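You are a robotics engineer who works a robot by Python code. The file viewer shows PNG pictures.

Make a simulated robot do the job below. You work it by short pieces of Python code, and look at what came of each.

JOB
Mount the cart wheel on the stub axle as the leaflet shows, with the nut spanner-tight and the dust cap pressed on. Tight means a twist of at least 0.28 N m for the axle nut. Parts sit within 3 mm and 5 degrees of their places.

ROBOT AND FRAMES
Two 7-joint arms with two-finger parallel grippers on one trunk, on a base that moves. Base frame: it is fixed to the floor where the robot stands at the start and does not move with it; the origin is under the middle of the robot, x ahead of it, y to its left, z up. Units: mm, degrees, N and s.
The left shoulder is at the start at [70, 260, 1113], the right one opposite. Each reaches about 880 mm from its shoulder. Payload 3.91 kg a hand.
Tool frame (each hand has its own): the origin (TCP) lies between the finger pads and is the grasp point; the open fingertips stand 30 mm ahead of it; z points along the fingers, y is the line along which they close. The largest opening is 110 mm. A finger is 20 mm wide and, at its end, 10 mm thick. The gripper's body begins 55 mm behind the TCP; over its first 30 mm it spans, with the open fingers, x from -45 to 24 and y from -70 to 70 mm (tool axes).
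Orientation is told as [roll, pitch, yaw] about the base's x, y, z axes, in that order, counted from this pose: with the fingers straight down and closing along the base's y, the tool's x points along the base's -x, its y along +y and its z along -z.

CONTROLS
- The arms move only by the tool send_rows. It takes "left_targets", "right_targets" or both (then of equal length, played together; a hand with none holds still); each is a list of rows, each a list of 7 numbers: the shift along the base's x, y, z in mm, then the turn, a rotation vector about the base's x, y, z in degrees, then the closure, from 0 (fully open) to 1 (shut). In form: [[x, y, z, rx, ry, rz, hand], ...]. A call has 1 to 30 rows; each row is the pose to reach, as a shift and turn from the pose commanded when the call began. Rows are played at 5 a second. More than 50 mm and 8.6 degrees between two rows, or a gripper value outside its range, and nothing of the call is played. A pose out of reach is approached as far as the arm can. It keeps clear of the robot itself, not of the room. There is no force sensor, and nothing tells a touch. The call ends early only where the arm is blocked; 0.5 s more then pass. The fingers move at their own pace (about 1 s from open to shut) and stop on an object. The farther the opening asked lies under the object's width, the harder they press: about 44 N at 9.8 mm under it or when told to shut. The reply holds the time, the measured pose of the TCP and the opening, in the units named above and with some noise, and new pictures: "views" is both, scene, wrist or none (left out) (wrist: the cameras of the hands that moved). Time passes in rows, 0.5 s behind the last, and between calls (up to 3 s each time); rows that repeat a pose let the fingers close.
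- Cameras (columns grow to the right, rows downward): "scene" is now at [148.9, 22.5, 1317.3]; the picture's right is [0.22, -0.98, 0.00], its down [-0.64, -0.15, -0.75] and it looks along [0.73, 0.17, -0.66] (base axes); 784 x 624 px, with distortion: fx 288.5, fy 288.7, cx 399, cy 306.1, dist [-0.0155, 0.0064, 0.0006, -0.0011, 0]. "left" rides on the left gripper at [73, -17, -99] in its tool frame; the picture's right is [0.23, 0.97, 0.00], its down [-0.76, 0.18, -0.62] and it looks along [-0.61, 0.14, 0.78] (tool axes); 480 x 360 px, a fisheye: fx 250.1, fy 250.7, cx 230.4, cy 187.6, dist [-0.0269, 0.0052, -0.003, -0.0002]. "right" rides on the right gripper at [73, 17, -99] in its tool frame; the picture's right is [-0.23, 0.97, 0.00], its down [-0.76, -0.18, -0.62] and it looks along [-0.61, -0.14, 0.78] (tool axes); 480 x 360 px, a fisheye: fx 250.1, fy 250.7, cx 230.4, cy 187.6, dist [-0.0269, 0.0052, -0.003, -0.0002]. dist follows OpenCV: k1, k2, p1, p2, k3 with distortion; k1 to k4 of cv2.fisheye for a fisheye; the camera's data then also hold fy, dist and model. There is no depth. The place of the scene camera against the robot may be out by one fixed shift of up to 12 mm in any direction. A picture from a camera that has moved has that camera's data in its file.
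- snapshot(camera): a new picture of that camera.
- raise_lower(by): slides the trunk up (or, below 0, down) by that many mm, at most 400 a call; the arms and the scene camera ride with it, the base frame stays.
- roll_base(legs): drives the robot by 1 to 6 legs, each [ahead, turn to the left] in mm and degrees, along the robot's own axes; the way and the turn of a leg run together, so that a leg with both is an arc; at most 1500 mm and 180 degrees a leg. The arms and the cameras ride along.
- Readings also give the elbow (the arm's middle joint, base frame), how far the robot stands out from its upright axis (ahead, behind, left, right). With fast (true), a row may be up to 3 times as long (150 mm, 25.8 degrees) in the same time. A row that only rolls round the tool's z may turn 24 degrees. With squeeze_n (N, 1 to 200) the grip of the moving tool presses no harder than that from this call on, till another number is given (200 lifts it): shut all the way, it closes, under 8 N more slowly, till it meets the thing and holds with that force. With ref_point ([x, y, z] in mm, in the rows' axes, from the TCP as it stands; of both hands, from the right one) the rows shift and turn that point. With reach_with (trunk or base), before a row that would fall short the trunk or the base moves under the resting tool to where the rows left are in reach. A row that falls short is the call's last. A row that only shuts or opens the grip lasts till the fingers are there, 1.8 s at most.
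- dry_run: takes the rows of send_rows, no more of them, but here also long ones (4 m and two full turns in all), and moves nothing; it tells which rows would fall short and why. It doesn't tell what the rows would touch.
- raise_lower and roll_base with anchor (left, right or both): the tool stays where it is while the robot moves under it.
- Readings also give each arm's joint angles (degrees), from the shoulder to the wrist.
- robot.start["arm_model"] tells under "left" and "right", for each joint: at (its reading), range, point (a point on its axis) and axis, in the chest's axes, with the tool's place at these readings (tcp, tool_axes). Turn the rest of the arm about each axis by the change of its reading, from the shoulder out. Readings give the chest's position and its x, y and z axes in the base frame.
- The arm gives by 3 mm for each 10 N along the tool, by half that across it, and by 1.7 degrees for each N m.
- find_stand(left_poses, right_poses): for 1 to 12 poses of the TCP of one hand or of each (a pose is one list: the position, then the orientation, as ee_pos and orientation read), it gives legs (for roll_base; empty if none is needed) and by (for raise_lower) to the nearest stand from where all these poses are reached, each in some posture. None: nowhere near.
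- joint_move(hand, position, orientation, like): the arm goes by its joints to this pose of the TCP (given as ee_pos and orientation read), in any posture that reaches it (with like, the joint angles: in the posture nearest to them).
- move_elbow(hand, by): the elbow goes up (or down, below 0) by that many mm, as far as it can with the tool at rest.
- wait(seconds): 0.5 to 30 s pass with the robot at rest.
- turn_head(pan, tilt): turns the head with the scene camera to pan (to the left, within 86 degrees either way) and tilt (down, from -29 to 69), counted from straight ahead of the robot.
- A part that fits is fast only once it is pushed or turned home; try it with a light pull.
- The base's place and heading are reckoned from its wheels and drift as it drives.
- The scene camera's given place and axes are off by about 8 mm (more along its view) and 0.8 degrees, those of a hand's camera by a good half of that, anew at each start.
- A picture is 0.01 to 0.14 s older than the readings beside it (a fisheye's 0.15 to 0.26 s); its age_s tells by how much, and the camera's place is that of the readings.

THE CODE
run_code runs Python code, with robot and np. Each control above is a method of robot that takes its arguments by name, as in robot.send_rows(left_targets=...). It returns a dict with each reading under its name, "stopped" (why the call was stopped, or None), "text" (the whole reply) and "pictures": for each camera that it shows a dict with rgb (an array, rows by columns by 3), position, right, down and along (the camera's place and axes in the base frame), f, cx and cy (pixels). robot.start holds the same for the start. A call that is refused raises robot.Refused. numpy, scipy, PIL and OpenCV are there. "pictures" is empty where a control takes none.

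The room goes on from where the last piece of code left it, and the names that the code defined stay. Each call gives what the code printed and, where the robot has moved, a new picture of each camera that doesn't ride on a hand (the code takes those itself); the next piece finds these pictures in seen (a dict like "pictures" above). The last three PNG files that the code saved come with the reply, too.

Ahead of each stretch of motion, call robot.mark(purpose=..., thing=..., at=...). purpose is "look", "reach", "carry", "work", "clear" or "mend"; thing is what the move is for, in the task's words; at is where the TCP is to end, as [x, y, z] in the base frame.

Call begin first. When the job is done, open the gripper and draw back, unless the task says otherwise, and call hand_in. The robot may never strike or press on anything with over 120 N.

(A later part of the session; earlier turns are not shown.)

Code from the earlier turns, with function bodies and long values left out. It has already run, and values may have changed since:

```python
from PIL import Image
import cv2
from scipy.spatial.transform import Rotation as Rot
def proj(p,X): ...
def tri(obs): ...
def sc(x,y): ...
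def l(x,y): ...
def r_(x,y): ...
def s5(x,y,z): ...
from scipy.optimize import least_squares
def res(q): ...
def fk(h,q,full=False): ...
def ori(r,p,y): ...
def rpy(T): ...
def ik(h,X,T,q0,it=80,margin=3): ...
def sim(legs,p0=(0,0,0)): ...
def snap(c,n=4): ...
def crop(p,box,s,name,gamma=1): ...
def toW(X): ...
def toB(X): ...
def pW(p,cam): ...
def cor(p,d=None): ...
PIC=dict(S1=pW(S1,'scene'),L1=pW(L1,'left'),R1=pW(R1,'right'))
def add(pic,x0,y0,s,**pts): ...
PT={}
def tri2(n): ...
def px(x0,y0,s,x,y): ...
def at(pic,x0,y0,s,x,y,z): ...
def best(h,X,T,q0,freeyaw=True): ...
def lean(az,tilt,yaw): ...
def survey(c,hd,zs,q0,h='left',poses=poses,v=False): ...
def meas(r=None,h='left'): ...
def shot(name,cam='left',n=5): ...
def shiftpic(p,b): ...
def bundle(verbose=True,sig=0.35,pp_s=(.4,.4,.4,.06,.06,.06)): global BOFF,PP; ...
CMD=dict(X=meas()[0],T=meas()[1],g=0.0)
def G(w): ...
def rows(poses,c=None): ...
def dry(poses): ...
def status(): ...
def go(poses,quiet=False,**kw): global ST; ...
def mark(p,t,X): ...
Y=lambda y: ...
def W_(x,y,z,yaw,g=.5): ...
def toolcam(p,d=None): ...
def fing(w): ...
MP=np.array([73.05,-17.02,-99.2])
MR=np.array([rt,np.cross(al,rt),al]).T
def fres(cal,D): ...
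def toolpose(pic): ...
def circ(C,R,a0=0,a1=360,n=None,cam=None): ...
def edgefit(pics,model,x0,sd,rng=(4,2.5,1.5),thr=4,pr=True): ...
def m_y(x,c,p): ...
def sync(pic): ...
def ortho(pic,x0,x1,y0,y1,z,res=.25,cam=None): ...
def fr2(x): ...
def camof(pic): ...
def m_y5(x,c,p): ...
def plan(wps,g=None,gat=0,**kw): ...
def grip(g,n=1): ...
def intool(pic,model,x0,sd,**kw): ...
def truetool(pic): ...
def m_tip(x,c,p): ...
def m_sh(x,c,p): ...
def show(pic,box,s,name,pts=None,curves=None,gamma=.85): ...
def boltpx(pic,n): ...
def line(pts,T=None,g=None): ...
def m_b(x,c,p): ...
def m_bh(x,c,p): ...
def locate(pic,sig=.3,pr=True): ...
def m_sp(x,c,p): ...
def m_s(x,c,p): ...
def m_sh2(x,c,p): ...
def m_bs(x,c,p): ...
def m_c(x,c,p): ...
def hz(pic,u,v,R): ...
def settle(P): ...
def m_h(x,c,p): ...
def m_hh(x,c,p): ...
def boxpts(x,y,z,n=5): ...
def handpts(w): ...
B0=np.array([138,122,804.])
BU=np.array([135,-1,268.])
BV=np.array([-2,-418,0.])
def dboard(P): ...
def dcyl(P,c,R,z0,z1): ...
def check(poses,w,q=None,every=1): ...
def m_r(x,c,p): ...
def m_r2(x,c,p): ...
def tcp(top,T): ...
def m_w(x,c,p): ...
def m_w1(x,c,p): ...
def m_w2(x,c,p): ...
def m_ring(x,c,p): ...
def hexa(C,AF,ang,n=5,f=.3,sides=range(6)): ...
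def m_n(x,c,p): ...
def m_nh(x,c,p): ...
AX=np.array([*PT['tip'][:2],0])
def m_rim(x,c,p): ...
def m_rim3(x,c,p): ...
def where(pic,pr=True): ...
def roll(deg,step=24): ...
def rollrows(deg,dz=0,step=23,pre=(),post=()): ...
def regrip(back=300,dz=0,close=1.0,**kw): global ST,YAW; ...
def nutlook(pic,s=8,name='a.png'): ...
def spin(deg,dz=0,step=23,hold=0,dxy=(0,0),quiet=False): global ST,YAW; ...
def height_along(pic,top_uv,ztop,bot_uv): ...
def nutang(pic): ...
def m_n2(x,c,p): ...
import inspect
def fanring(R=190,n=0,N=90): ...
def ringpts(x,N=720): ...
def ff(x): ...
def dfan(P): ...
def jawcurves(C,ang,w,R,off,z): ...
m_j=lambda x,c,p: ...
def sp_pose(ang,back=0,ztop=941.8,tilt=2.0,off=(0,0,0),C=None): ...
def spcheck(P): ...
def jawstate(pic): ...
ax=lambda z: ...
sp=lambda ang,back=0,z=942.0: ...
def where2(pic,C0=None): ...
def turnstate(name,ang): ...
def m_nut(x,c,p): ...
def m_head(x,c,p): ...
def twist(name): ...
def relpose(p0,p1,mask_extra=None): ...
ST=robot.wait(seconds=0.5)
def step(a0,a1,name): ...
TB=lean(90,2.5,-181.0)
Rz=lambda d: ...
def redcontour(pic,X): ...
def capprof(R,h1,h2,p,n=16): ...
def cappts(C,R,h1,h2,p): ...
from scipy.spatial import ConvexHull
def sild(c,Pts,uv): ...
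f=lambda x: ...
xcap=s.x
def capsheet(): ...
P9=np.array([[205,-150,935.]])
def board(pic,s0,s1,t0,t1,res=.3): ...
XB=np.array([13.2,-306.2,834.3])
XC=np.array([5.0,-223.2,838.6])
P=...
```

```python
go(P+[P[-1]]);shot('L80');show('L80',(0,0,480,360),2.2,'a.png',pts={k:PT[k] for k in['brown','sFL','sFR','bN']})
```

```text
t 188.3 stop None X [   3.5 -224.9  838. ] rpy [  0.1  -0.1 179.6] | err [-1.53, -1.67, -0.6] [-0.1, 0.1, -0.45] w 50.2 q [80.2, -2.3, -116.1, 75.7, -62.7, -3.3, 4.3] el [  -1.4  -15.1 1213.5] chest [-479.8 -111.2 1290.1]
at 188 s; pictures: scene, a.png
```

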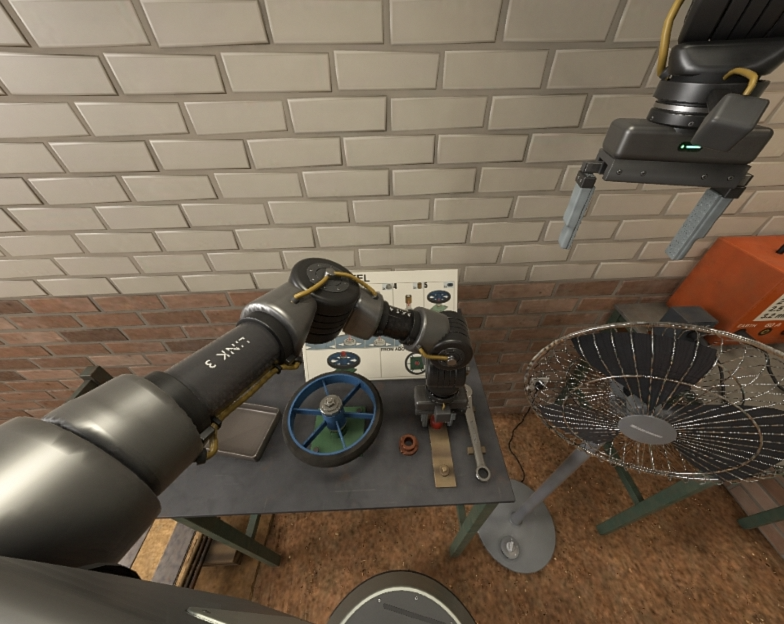

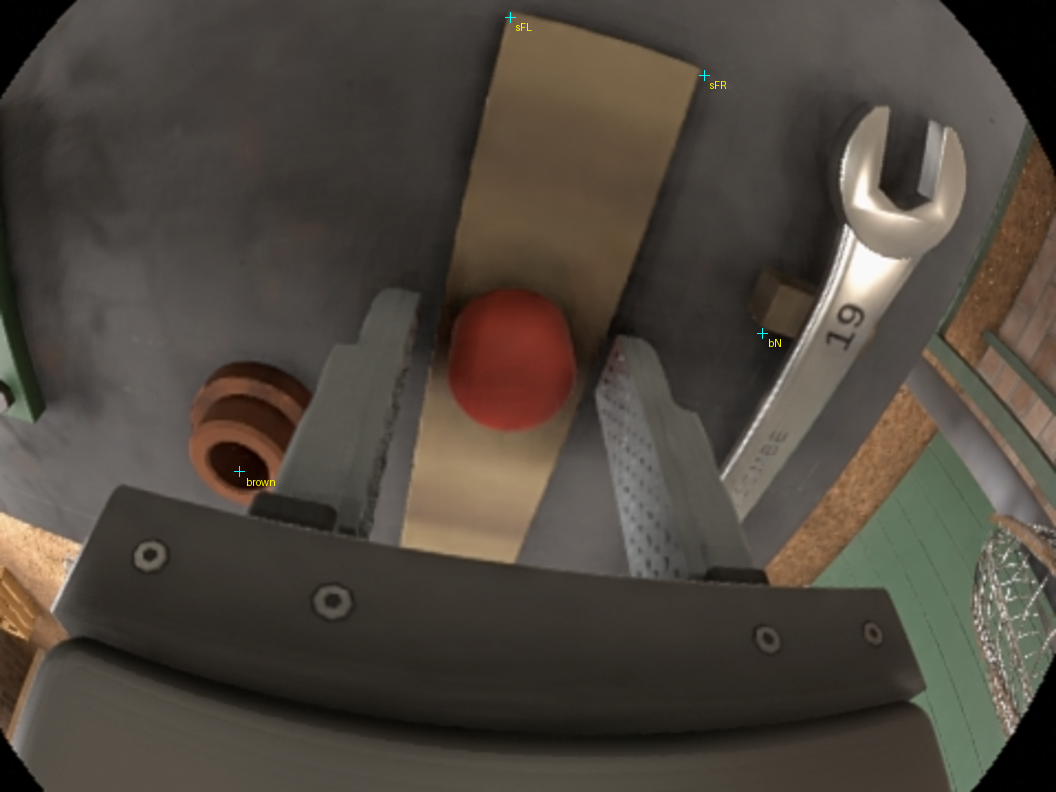

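```python
add('L80',0,0,2.2,sFL=(510,11),sFR=(700,68),bN=(757,327),brown=(238,467));Xt,Tt=locate('L80')
def levelcam(pic):
    p=dict(PIC[pic]);T=CMD['T'];p['position']=T@MP;p['right'],p['down'],p['along']=(T@MR).T;PIC['_'+pic]=p;return '_'+pic
ct=redcontour('L80',[3.6,-223.4,820])
s=least_squares(lambda x:sild(camof('L80'),cappts(x,*xcap[3:]),ct),xcap[:3],loss='soft_l1',f_scale=.5);print(np.round(s.x,2).tolist(),'rel',np.round(s.x-Xt,2).tolist())
k=levelcam('L80');s=least_squares(lambda x:sild(camof(k),cappts(x,*xcap[3:]),ct),[0,0,-33],loss='soft_l1',f_scale=.5);print('in tool',np.round(s.x,2).tolist());cap0=s.x
```

```text
L80 res [-0.9, 0.2, 0.2, 0.4, 1.3, -0.2, -0.1, -0.4] tool [3.2, -224.07, 838.96] [0.27, 0.08, 179.68] -cmd [-1.8, -0.87, 0.36]
[3.41, -223.52, 806.55] rel [0.21, 0.55, -32.41]
in tool [0.15, 0.65, -32.43]
at 188 s; pictures: none, as the robot has not moved
```

```python
go(grip(1.0,1))
XH=np.array([AX[0]+1.2,AX[1]+0.5,946+32.4+7])
P=settle(plan([(np.array([5,-221,875.]),Y(-180)),(np.array([2,-165,975.]),Y(-180)),(np.array([-2,-30,1000.]),Y(-180)),(XH,Y(-180))],rnd=14,v=38,acc=11))
check(P,31,every=2)
mark('carry','dust cap',[AX[0],AX[1],965.4])
go(P);shot('L81');show('L81',(0,0,480,360),2.2,'a.png')
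```

```text
t 189.3 stop None X [   3.4 -225.2  838.4] rpy [  0.1  -0.1 179.6] | err [-1.6, -2.03, -0.2] [-0.1, 0.1, -0.45] w 29.9 q [80.3, -2.3, -116.1, 75.7, -62.7, -3.3, 4.3] el [  -1.4  -15.1 1213.5] chest [-479.8 -111.4 1290.1]
0 [   5.  -222.6  848.7] board 80 arm 165 wall 313 wheel 59 axle 136 table 17 fan 86 e0 [  82.   -2. -115.   78.  -64.   -3.    6.]
2 [   4.3 -208.9  896.7] board 102 arm 187 wall 314 wheel 62 axle 127 table 65 fan 99 e0 [  87.    2. -112.   87.  -68.   -2.   10.]
4 [   2.5 -174.6  957.9] board 131 arm 216 wall 316 wheel 58 axle 115 table 126 fan 137 e0 [  93.    8. -108.   98.  -72.    1.   15.]
6 [   0.5 -113.9  984.5] board 145 arm 230 wall 318 wheel 44 axle 77 table 153 fan 201 e0 [  97.   18. -107.  110.  -74.    1.   17.]
8 [ -1.6 -45.  997.2] board 153 arm 238 wall 320 wheel 57 axle 22 table 166 fan 271 e0 [  99.   28. -108.  120.  -74.    0.   16.]
10 [ -2.7   4.2 988.6] board 151 arm 235 wall 321 wheel 48 axle 12 table 157 fan 318 e0 [  98.   36. -109.  124.  -74.   -2.   12.]
12 [ -2.9  13.8 985.4] board 149 arm 234 wall 321 wheel 45 axle 9 table 154 fan 327 e0 [  98.   37. -110.  124.  -74.   -3.   11.]
13 [ -2.9  13.8 985.4] board 149 arm 234 wall 321 wheel 45 axle 9 table 154 fan 327 e0 [  98.   37. -110.  124.  -74.   -3.   11.]
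t 192.2 stop None X [ -5.5  12.3 986.1] rpy [  0.1   0.  179.6] | err [-2.56, -1.47, 0.7] [-0.1, 0.0, -0.45] w 29.9 q [100.2, 36.2, -114.4, 124.7, -70.1, -3.4, 10.9] el [  15.7  229.2 1335.2] chest [-479.8 -110.3 1290.7]
at 192 s; pictures: scene, a.png
```

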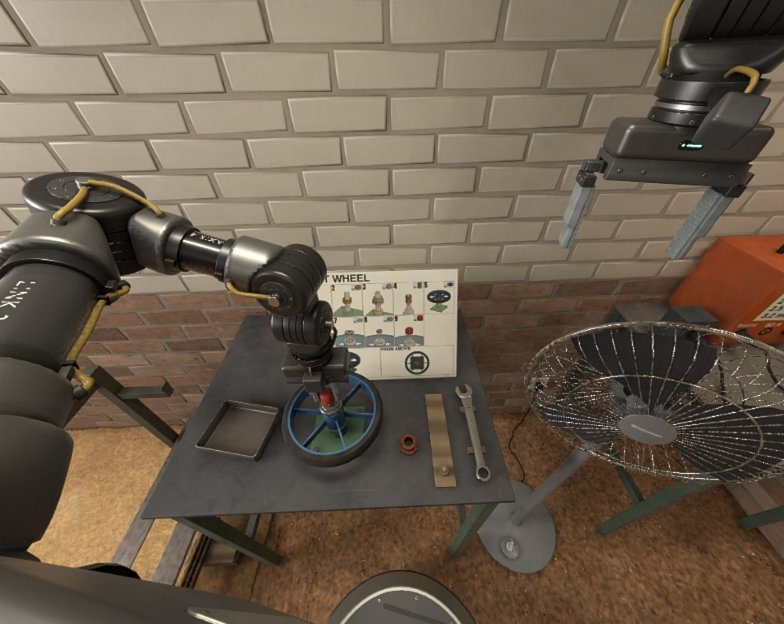

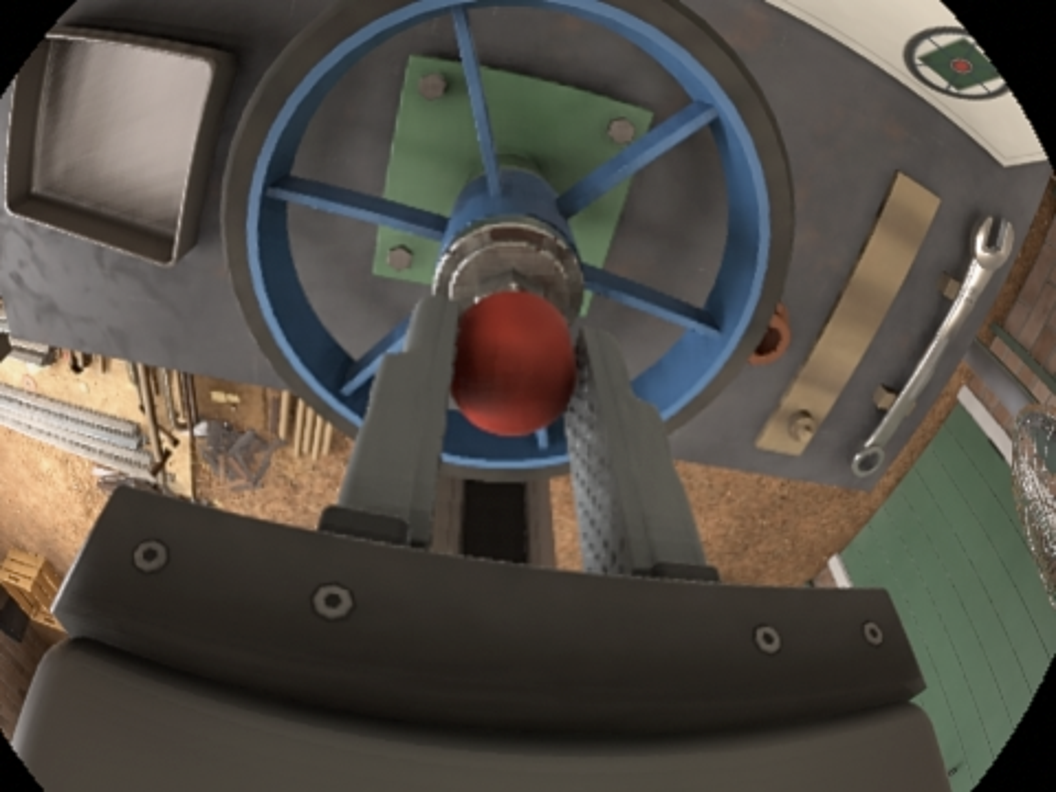

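```python
Xt,Tt=where('L81')
def capintool(pic,x0,fixz=None):
    k=levelcam(pic);ct=redcontour(k,np.array(x0)+[0,0,14]);c=camof(k)
    def f(x):
        Q=cappts([0,0,0],*xcap[3:]);Q=Q@Rot.from_rotvec(np.radians([0,x[3],0])).as_matrix().T+x[:3]
        return np.r_[sild(c,Q,ct),x[3]/3]
    s=least_squares(f,[*x0,0],loss='soft_l1',f_scale=.4);J=s.jac;print(pic,'cap in tool',np.round(s.x,2).tolist(),'med',np.round(np.median(np.abs(s.fun)),2))
    s2=least_squares(lambda x:f([x[0],x[1],cap0[2],0]),x0[:2],loss='soft_l1',f_scale=.4);print('   z fixed',np.round(s2.x,2).tolist(),np.round(np.median(np.abs(s2.fun)),2))
    Q=cappts(s.x[:3],*xcap[3:]);h=ConvexHull(proj(c,Q));return s.x,s2.x,Q[h.vertices]
x,x2,Hc=capintool('L81',cap0)
show('_L81',(180,80,290,210),7,'a.png',curves=[Hc])
show('L81',(180,80,290,210),7,'b.png',curves=[circ(ax(933),18),circ(ax(929),22.85)]+hexa(ax(943),19,-55.5+30))
```

```text
L81 tool [-4.73, 12.5, 987.15] [0.15, -0.09, 179.65] -cmd [-1.79, -1.31, 1.75]
L81 cap in tool [-2.03, -0.42, -34.39, -0.52] med 0.53
   z fixed [-1.04, -0.09] 0.62
at 192 s; pictures: a.png, b.png
```

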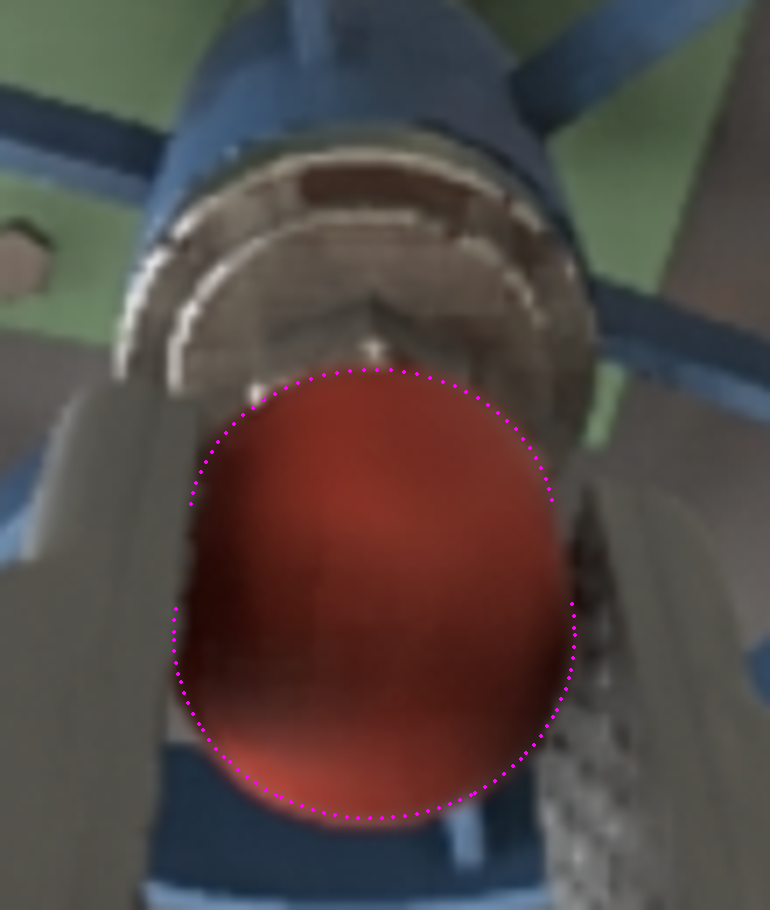

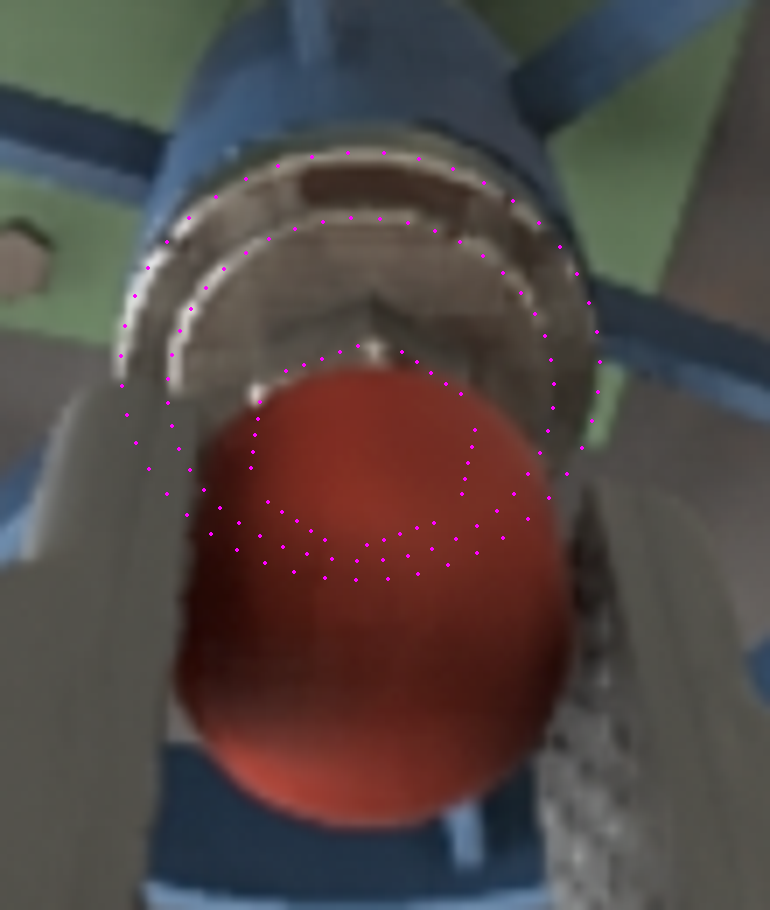

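```python
def capsil(C,c,tilt=0):
    R,h1,h2=xcap[3:6];C=np.array(C,float);Rm=Rot.from_rotvec(np.radians([0,tilt,0])).as_matrix();o=Rm.T@(c['position']-C)
    a0=np.degrees(np.arctan2(o[1],o[0]));rim=circ([0,0,0],R,a0-62,a0+62,22)
    S=np.array([R,R,h2]);e=(o-[0,0,h1])/S;d=np.linalg.norm(e);n=e/d;e1=np.array([0,0,1.])-n*n[2];e1/=np.linalg.norm(e1);e2=np.cross(n,e1);t=np.radians(np.linspace(-65,65,22))[:,None]
    dome=(n/d+np.sqrt(1-1/d**2)*(np.cos(t)*e1+np.sin(t)*e2))*S+[0,0,h1]
    return [rim@Rm.T+C,dome@Rm.T+C]
m_cap=lambda x,c,p:capsil([x[0],x[1],x[2]],c,x[3])
for pic in['L80','L81']:
    xx=intool(pic,m_cap,[0,0,-32.4,0],[3,3,.4,3],rng=(3,2,1.3))
show('_L81',(180,80,290,210),7,'a.png',curves=m_cap(xx,camof('_L81'),0))
capT=xx
```

```text
fit [-0.69, 0.4, -34.47, -1.98] +- [0.2, 0.11, 0.5, 2.48] n 44 med 0.15
fit [-0.31, -0.04, -32.16, -4.28] +- [0.28, 0.1, 0.34, 2.61] n 43 med 0.2
at 192 s; pictures: a.png
```

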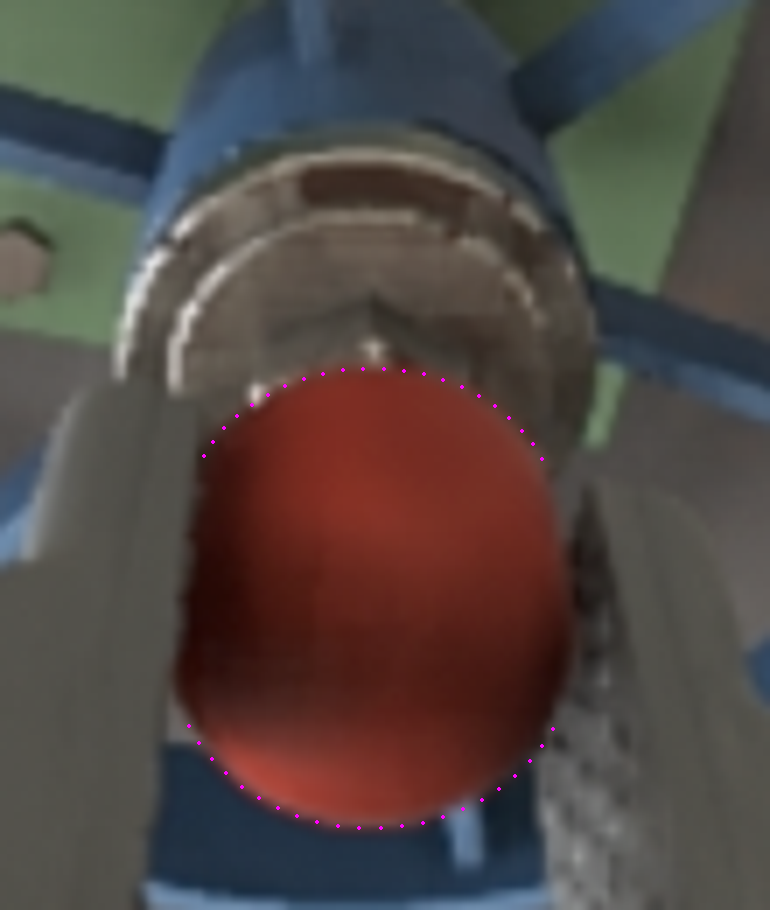

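```python
for pic in['L80','L81']:
    for k in(0,1):
        xx=intool(pic,lambda x,c,p:[capsil([x[0],x[1],-32.4],c)[k]],[0,0],[3,3],rng=(3,2,1.3))
```

```text
fit [-0.03, 0.58] +- [0.08, 0.1] n 22 med 0.18
fit [0.69, 0.85] +- [0.09, 0.11] n 22 med 0.21
fit [-0.86, -0.17] +- [0.08, 0.12] n 21 med 0.21
fit [-1.28, 0.08] +- [0.09, 0.12] n 22 med 0.09
at 192 s; pictures: none, as the robot has not moved
```

```python
capT=np.array([-0.4,0,-31.3]);xy=CMD['X'][:2]+(AX[:2]-capT[:2]-Xt[:2]);print(xy)
go(line([[*xy,981],[*xy,976],[*xy,972.5],[*xy,970],[*xy,970],[*xy,970]]))
shot('L82');Xt,Tt=where('L82');print('cap rim',np.round(Xt+capT,2).tolist())
for k in(0,1): xx=intool('L82',lambda x,c,p:[capsil([x[0],x[1],-31.3],c)[k]],[-.4,0],[3,3],rng=(3,2,1.3))
show('L82',(180,80,290,210),7,'b.png',curves=[circ(ax(933),18),circ(ax(929),22.85)])
```

```text
[-1.9 14.6]
t 193.5 stop None X [ -3.8  13.4 969.9] rpy [  0.1  -0.1 179.6] | err [-1.82, -1.24, -0.1] [-0.1, 0.1, -0.45] w 29.9 q [98.1, 36.1, -115.0, 123.2, -69.3, -5.3, 9.5] el [  19.8  230.9 1321.8] chest [-479.7 -110.5 1290.7]
L82 tool [-3.77, 14.05, 971.53] [0.2, -0.05, 179.66] -cmd [-1.82, -0.57, 1.53]
cap rim [-4.17, 14.05, 940.23]
fit [-0.27, 0.13] +- [0.07, 0.1] n 22 med 0.17
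fit [0.09, 0.57] +- [0.14, 0.12] n 19 med 0.26
at 194 s; pictures: scene, b.png
```

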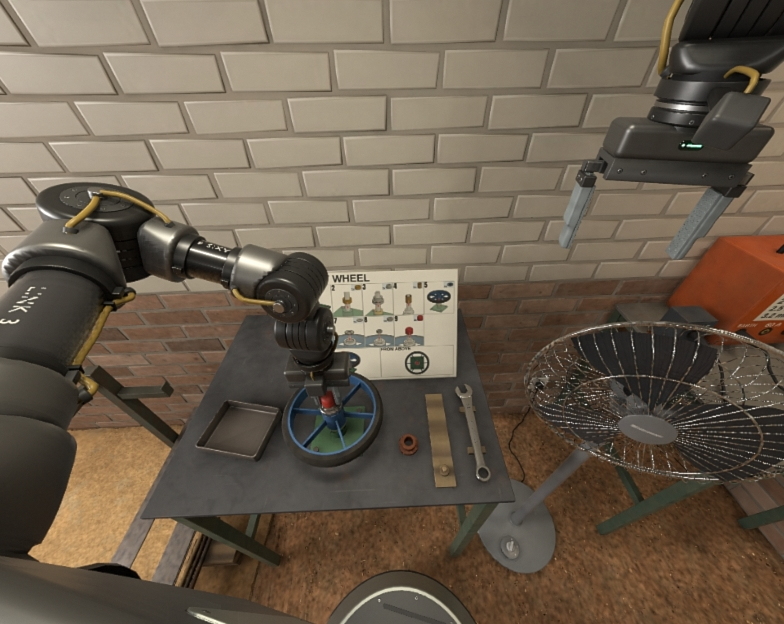

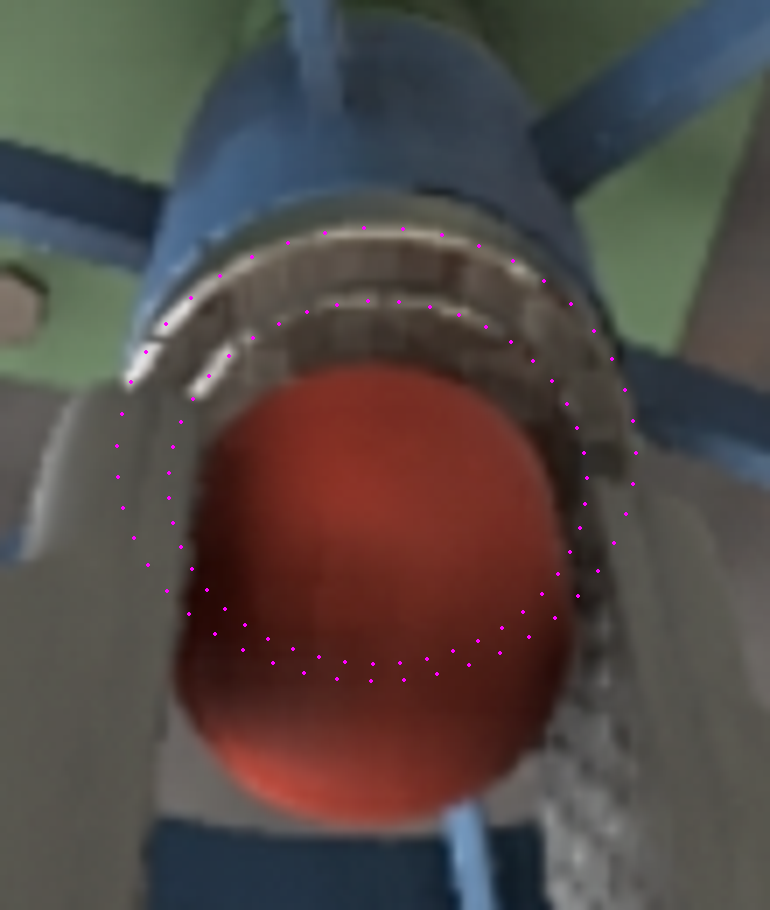

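```python
xy=xy+[0,-0.5]
mark('work','press the dust cap home',[AX[0],AX[1],964.3])
go(line([[*xy,z] for z in(967,963.5,960,957,955,955,955)]))
shot('L83');Xt,Tt=where('L83');print('cap rim',np.round(Xt+capT,2).tolist())
for k in(0,1): xx=intool('L83',lambda x,c,p:[capsil([x[0],x[1],-31.3],c)[k]],[-.4,0],[3,3],rng=(3,2,1.3))
show('L83',(180,80,290,210),7,'b.png',curves=[circ(ax(933),18),circ(ax(929),22.85)]);show('L83',(180,80,290,210),7,'a.png')
```

```text
t 195.0 stop None X [ -3.4  13.6 965.2] rpy [ -0.1   0.1 179.7] | err [-1.49, -0.5, 10.2] [0.1, -0.1, -0.35] w 29.9 q [98.8, 35.5, -116.3, 122.7, -68.3, -5.1, 9.3] el [  16.9  228.  1322.7] chest [-482.2 -110.5 1283.9]
L83 tool [-3.87, 13.72, 965.39] [-0.02, 0.14, 179.6] -cmd [-1.92, -0.4, 10.39]
cap rim [-4.27, 13.72, 934.09]
fit [-0.33, 0.3] +- [0.08, 0.11] n 22 med 0.17
fit [0.04, 0.59] +- [0.12, 0.12] n 22 med 0.3
at 195 s; pictures: scene, b.png, a.png
```

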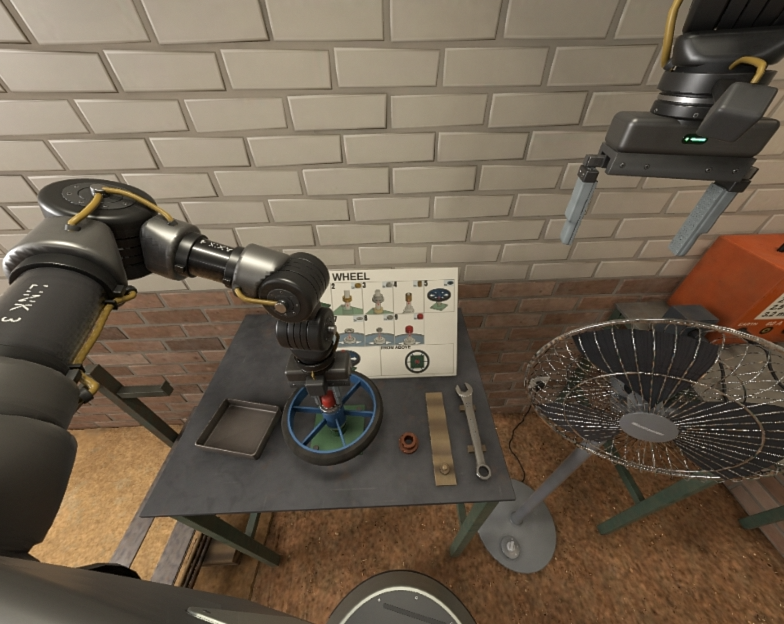

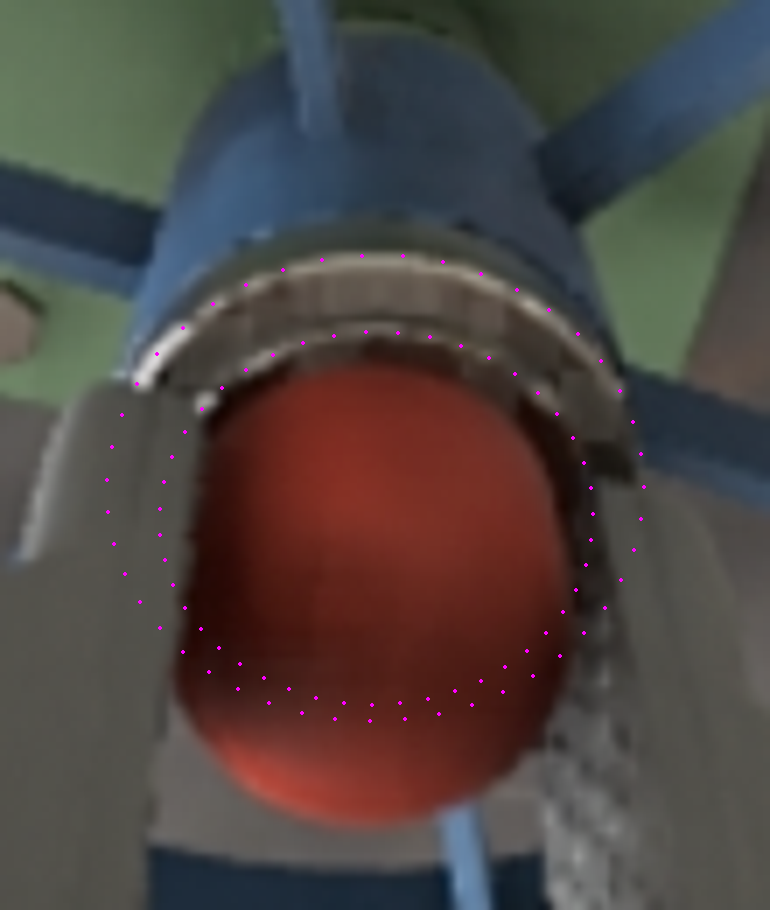

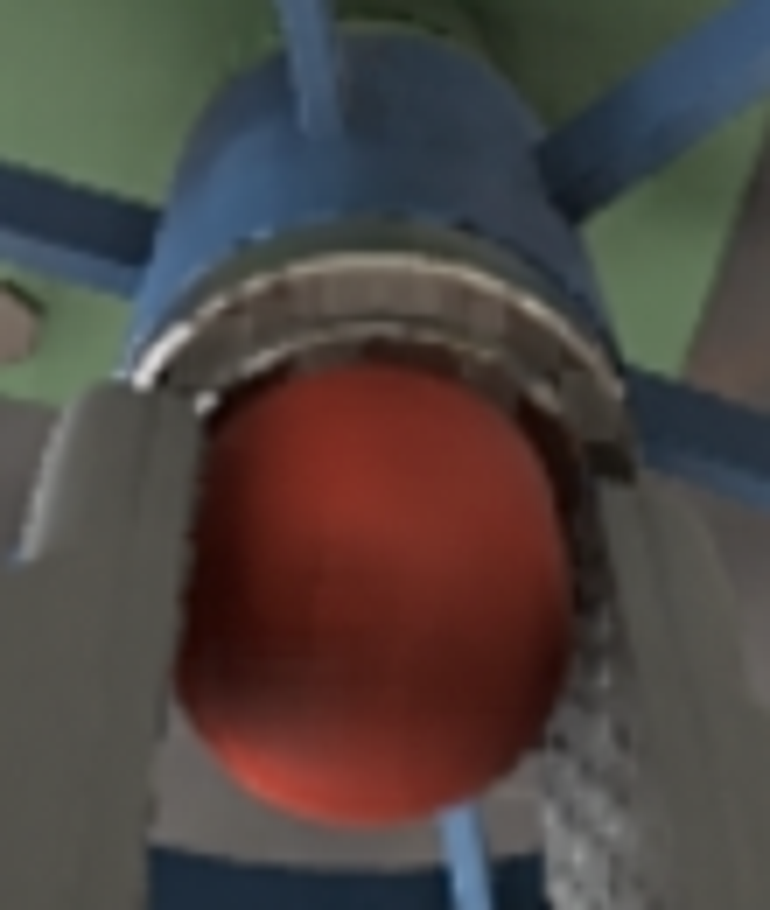

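```python
go(line([[*xy,z] for z in(952.5,950.5,950.5,950.5)]))
shot('L84');Xt,Tt=where('L84');print('cap rim',np.round(Xt+capT,2).tolist())
for k in(0,1): xx=intool('L84',lambda x,c,p:[capsil([x[0],x[1],-31.3],c)[k]],[-.4,0],[3,3],rng=(3,2,1.3))
show('L84',(180,80,290,210),7,'a.png')
```

```text
t 195.9 stop None X [ -4.   14.1 963.8] rpy [ -0.1   0.4 179.7] | err [-2.03, 0.03, 13.3] [0.1, -0.4, -0.35] w 29.9 q [98.6, 35.5, -116.4, 122.7, -68.4, -5.6, 9.5] el [  18.2  229.8 1317.9] chest [-482.5 -110.8 1285.1]
L84 tool [-3.7, 13.55, 964.54] [-0.08, 0.36, 179.72] -cmd [-1.75, -0.57, 14.04]
cap rim [-4.1, 13.55, 933.24]
fit [-0.68, 0.24] +- [0.08, 0.12] n 20 med 0.21
fit [-0.6, 0.52] +- [0.11, 0.11] n 22 med 0.25
at 196 s; pictures: scene, a.png
```

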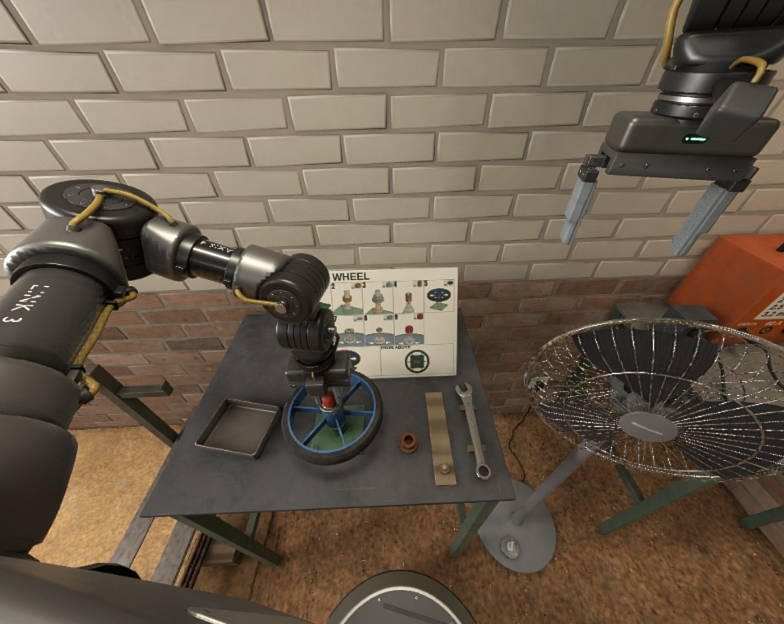

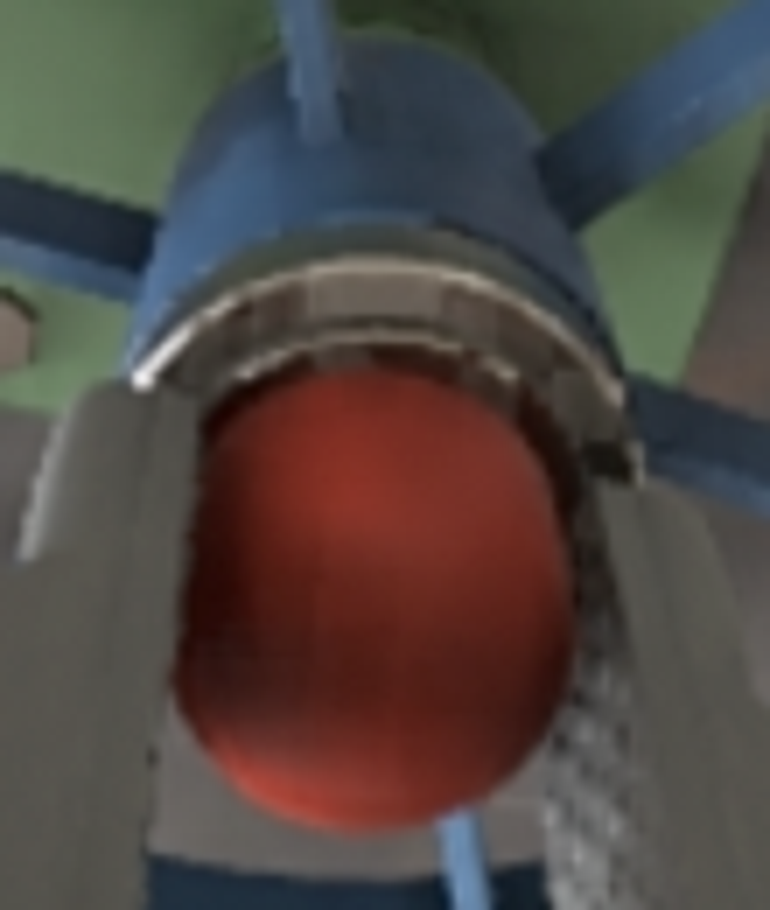

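```python
mark('work','try the dust cap with a light pull',[AX[0],AX[1],966])
go(line([[*xy,z] for z in(955,960.5,964,965.7,965.7,965.7)]))
shot('L85');Xt,Tt=where('L85')
for k in(0,1): xx=intool('L85',lambda x,c,p:[capsil([x[0],x[1],-31.3],c)[k]],[-.4,0],[3,3],rng=(3,2,1.3))
def capz(pic):
    out=[]
    for k in(0,1):
        x=edgefit([pic],lambda x,c,p:[capsil([AX[0],x[0],x[1]],c)[k]],[AX[1],934],[3,4],rng=(3,2,1.3),pr=False);out.append(np.round(x,2).tolist())
    print(pic,'cap v,z by rim and dome',out)
for p in['L82','L83','L84','L85']:capz(p)
show('L85',(180,80,290,210),7,'a.png')
```

```text
t 197.5 stop None X [ -4.6  12.7 968.3] rpy [  0.1  -0.1 179.7] | err [-2.63, -1.4, 2.6] [-0.1, 0.1, -0.35] w 29.9 q [99.1, 35.7, -115.9, 123.3, -68.6, -4.8, 9.8] el [  18.7  226.1 1322.5] chest [-479.8 -109.9 1284.1]
L85 tool [-3.41, 12.84, 967.77] [0.03, -0.09, 179.52] -cmd [-1.46, -1.28, 2.07]
fit [-0.77, 0.12] +- [0.07, 0.1] n 22 med 0.13
fit [-0.94, 0.39] +- [0.1, 0.11] n 22 med 0.24
L82 cap v,z by rim and dome [[12.21, 935.84], [12.7, 934.35]]
L83 cap v,z by rim and dome [[14.05, 934.09], [14.21, 933.65]]
L84 cap v,z by rim and dome [[13.84, 933.44], [14.1, 933.28]]
L85 cap v,z by rim and dome [[12.95, 936.67], [13.27, 936.71]]
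at 197 s; pictures: scene, a.png
```

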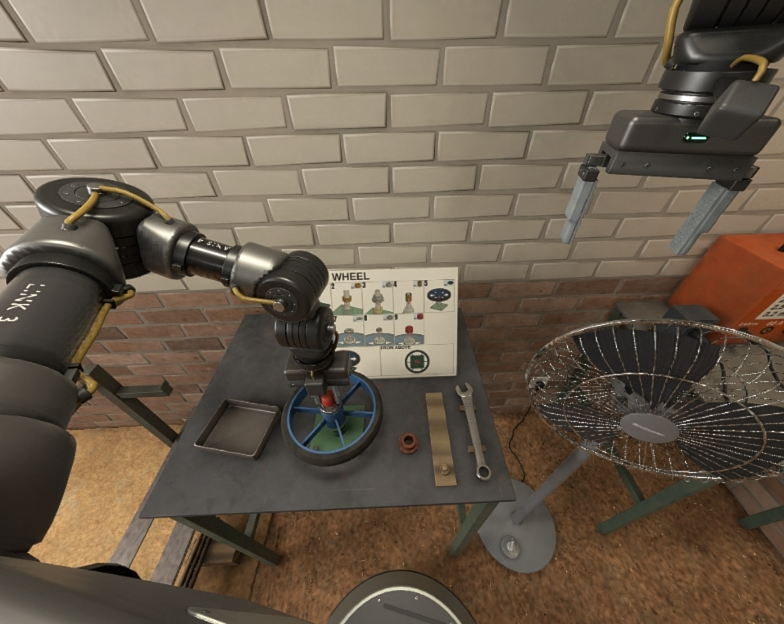

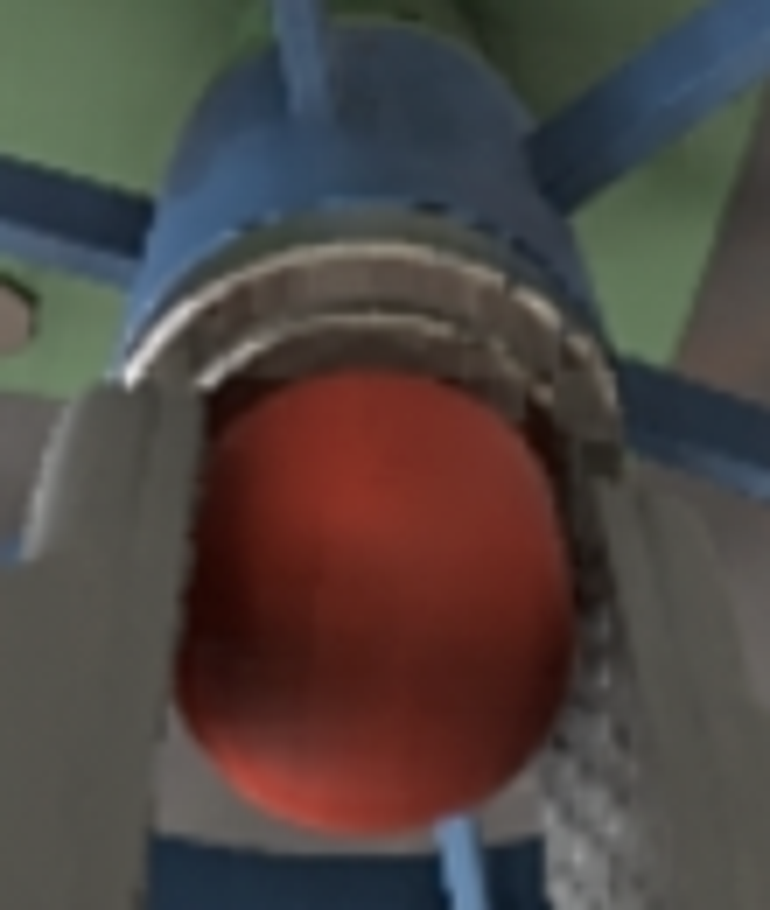

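```python
PROF=[]
def probe(z,name,n=3):
    go(line([[*xy,z]]*n),quiet=True);shot(name);X,T=where(name,pr=False)
    h=[intool(name,lambda x,c,p:[capsil([-.35,x[0],x[1]],c)[k]],[0.2,-30.7],[3,3],rng=(3,2,1.3),pr=False)[1] for k in(0,1)]
    PROF.append((z,X[2]));print(name,'cmd',z,'true',np.round(X,2).tolist(),'off %.2f'%(X[2]-z),'read',np.round(meas()[0],1).tolist(),'cap in hand',np.round(h,2).tolist(),'chest',round(toW(ST['chest position'])[2],1),ST['time_s'])
xy=xy+[-0.2,0.2]
mark('mend','press the dust cap home again',[AX[0],AX[1],964.3])
for i,z in enumerate([964.2,962.7,961.2,959.2,957.2]):probe(z,'L%d'%(86+i))
```

```text
L86 cmd 964.2 true [-3.23, 13.26, 965.62] off 1.42 read [-4.1, 12.9, 965.0] cap in hand [-30.27, -30.61] chest 1284.1 198.1
L87 cmd 962.7 true [-3.22, 13.29, 965.38] off 2.68 read [-4.1, 12.9, 964.8] cap in hand [-30.25, -30.64] chest 1284.1 198.8
L88 cmd 961.2 true [-3.39, 13.35, 965.24] off 4.04 read [-4.2, 12.9, 964.6] cap in hand [-30.35, -30.66] chest 1284.3 199.5
L89 cmd 959.2 true [-3.71, 13.54, 964.29] off 5.09 read [-3.8, 12.8, 963.6] cap in hand [-34.75, -30.66] chest 1283.6 200.2
L90 cmd 957.2 true [-3.56, 13.73, 964.19] off 6.99 read [-3.9, 12.8, 963.6] cap in hand [-30.21, -30.68] chest 1283.6 200.9
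at 201 s; pictures: scene
```

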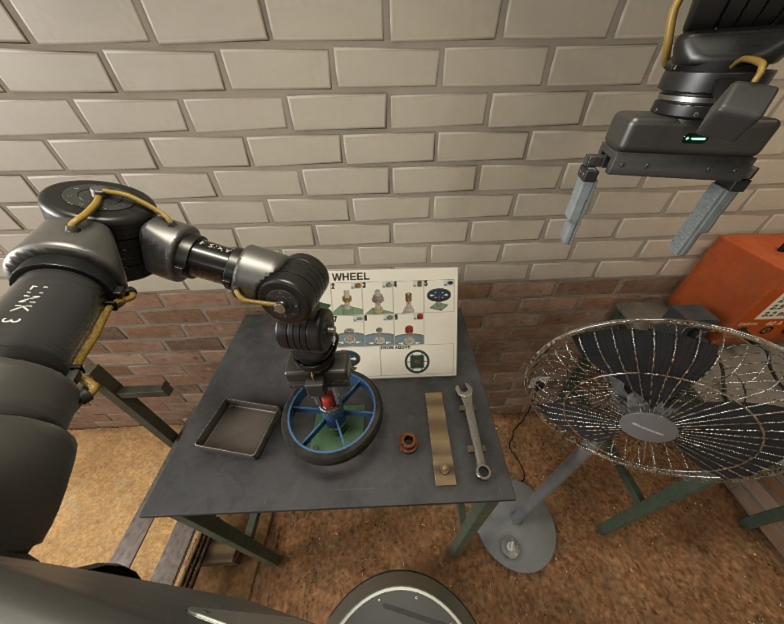

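```python
mark('work','try the dust cap with a light pull',[AX[0],AX[1],965])
go(line([[*xy,z] for z in(959.5,961.5,962.7)]),quiet=True)
probe(963.3,'L91')
show('L90',(180,80,290,210),7,'a.png');show('L91',(180,80,290,210),7,'b.png')
```

```text
L91 cmd 963.3 true [-3.57, 13.77, 964.22] off 0.92 read [-3.8, 12.8, 963.6] cap in hand [-30.21, -30.64] chest 1285.0 202.3
at 202 s; pictures: scene, a.png, b.png
```

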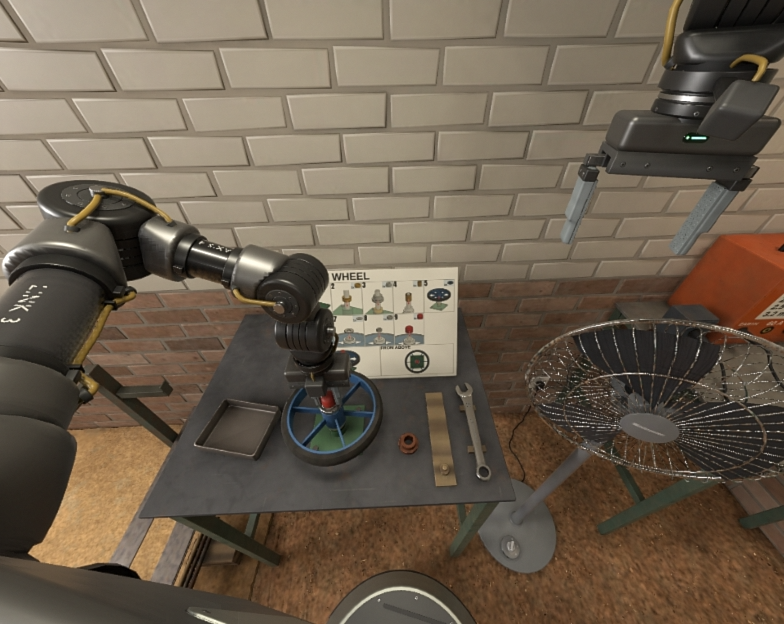

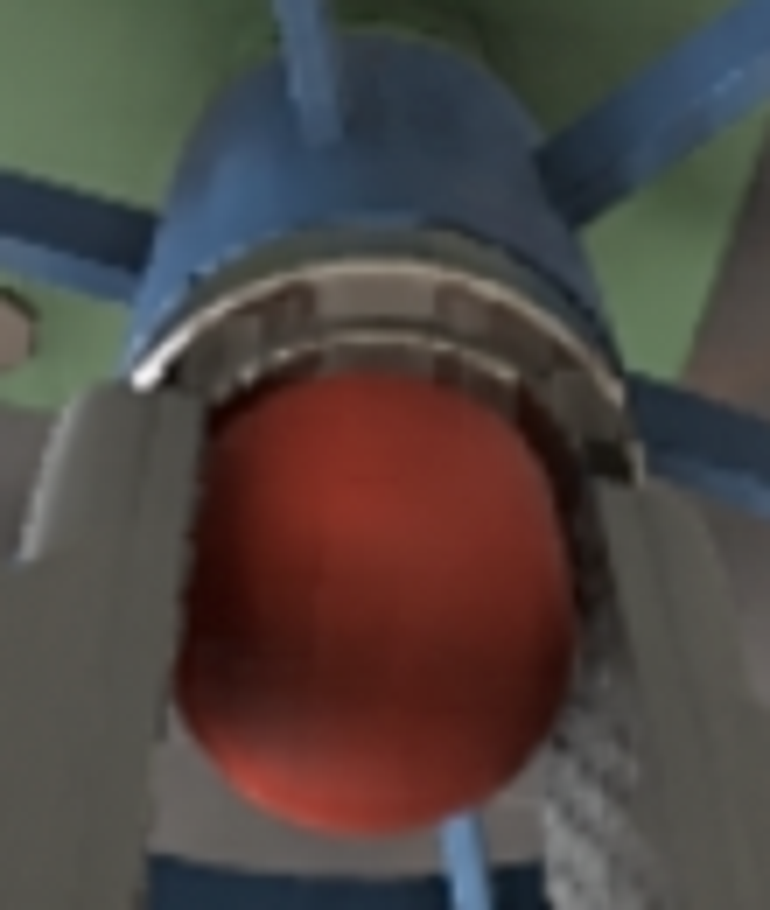

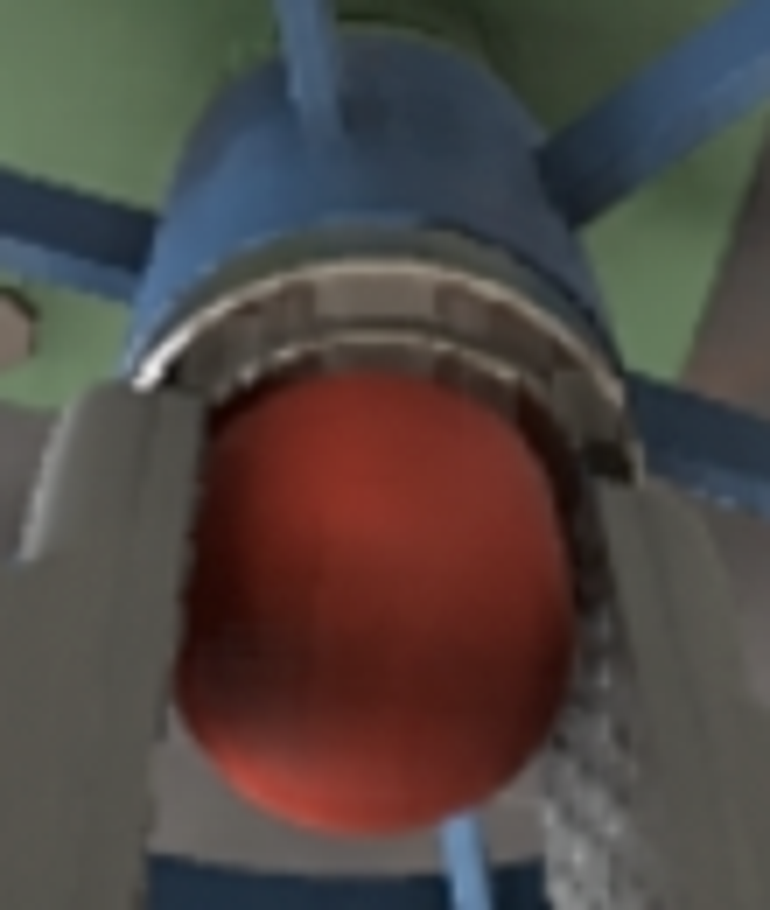

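```python
mark('clear','dust cap',[-60,60,1090])
go(grip(G(60),2));shot('L92');Xt,Tt=where('L92');capz('L91');capz('L92')
show('L92',(170,80,300,210),7,'a.png')
```

```text
t 203.3 stop None X [ -3.4  12.9 963.6] rpy [  0.   -0.3 179.7] | err [-1.21, -1.42, 0.3] [0.0, 0.3, -0.35] w 59.7 q [98.5, 35.8, -115.9, 122.9, -68.6, -5.0, 9.4] el [  18.   229.2 1316.2] chest [-480.4 -110.6 1285.1]
L92 tool [-3.04, 13.75, 964.22] [0.02, -0.35, 179.55] -cmd [-0.89, -0.57, 0.92]
L91 cap v,z by rim and dome [[13.97, 933.44], [14.19, 933.27]]
L92 cap v,z by rim and dome [[13.81, 933.53], [14.15, 933.38]]
at 203 s; pictures: scene, a.png
```

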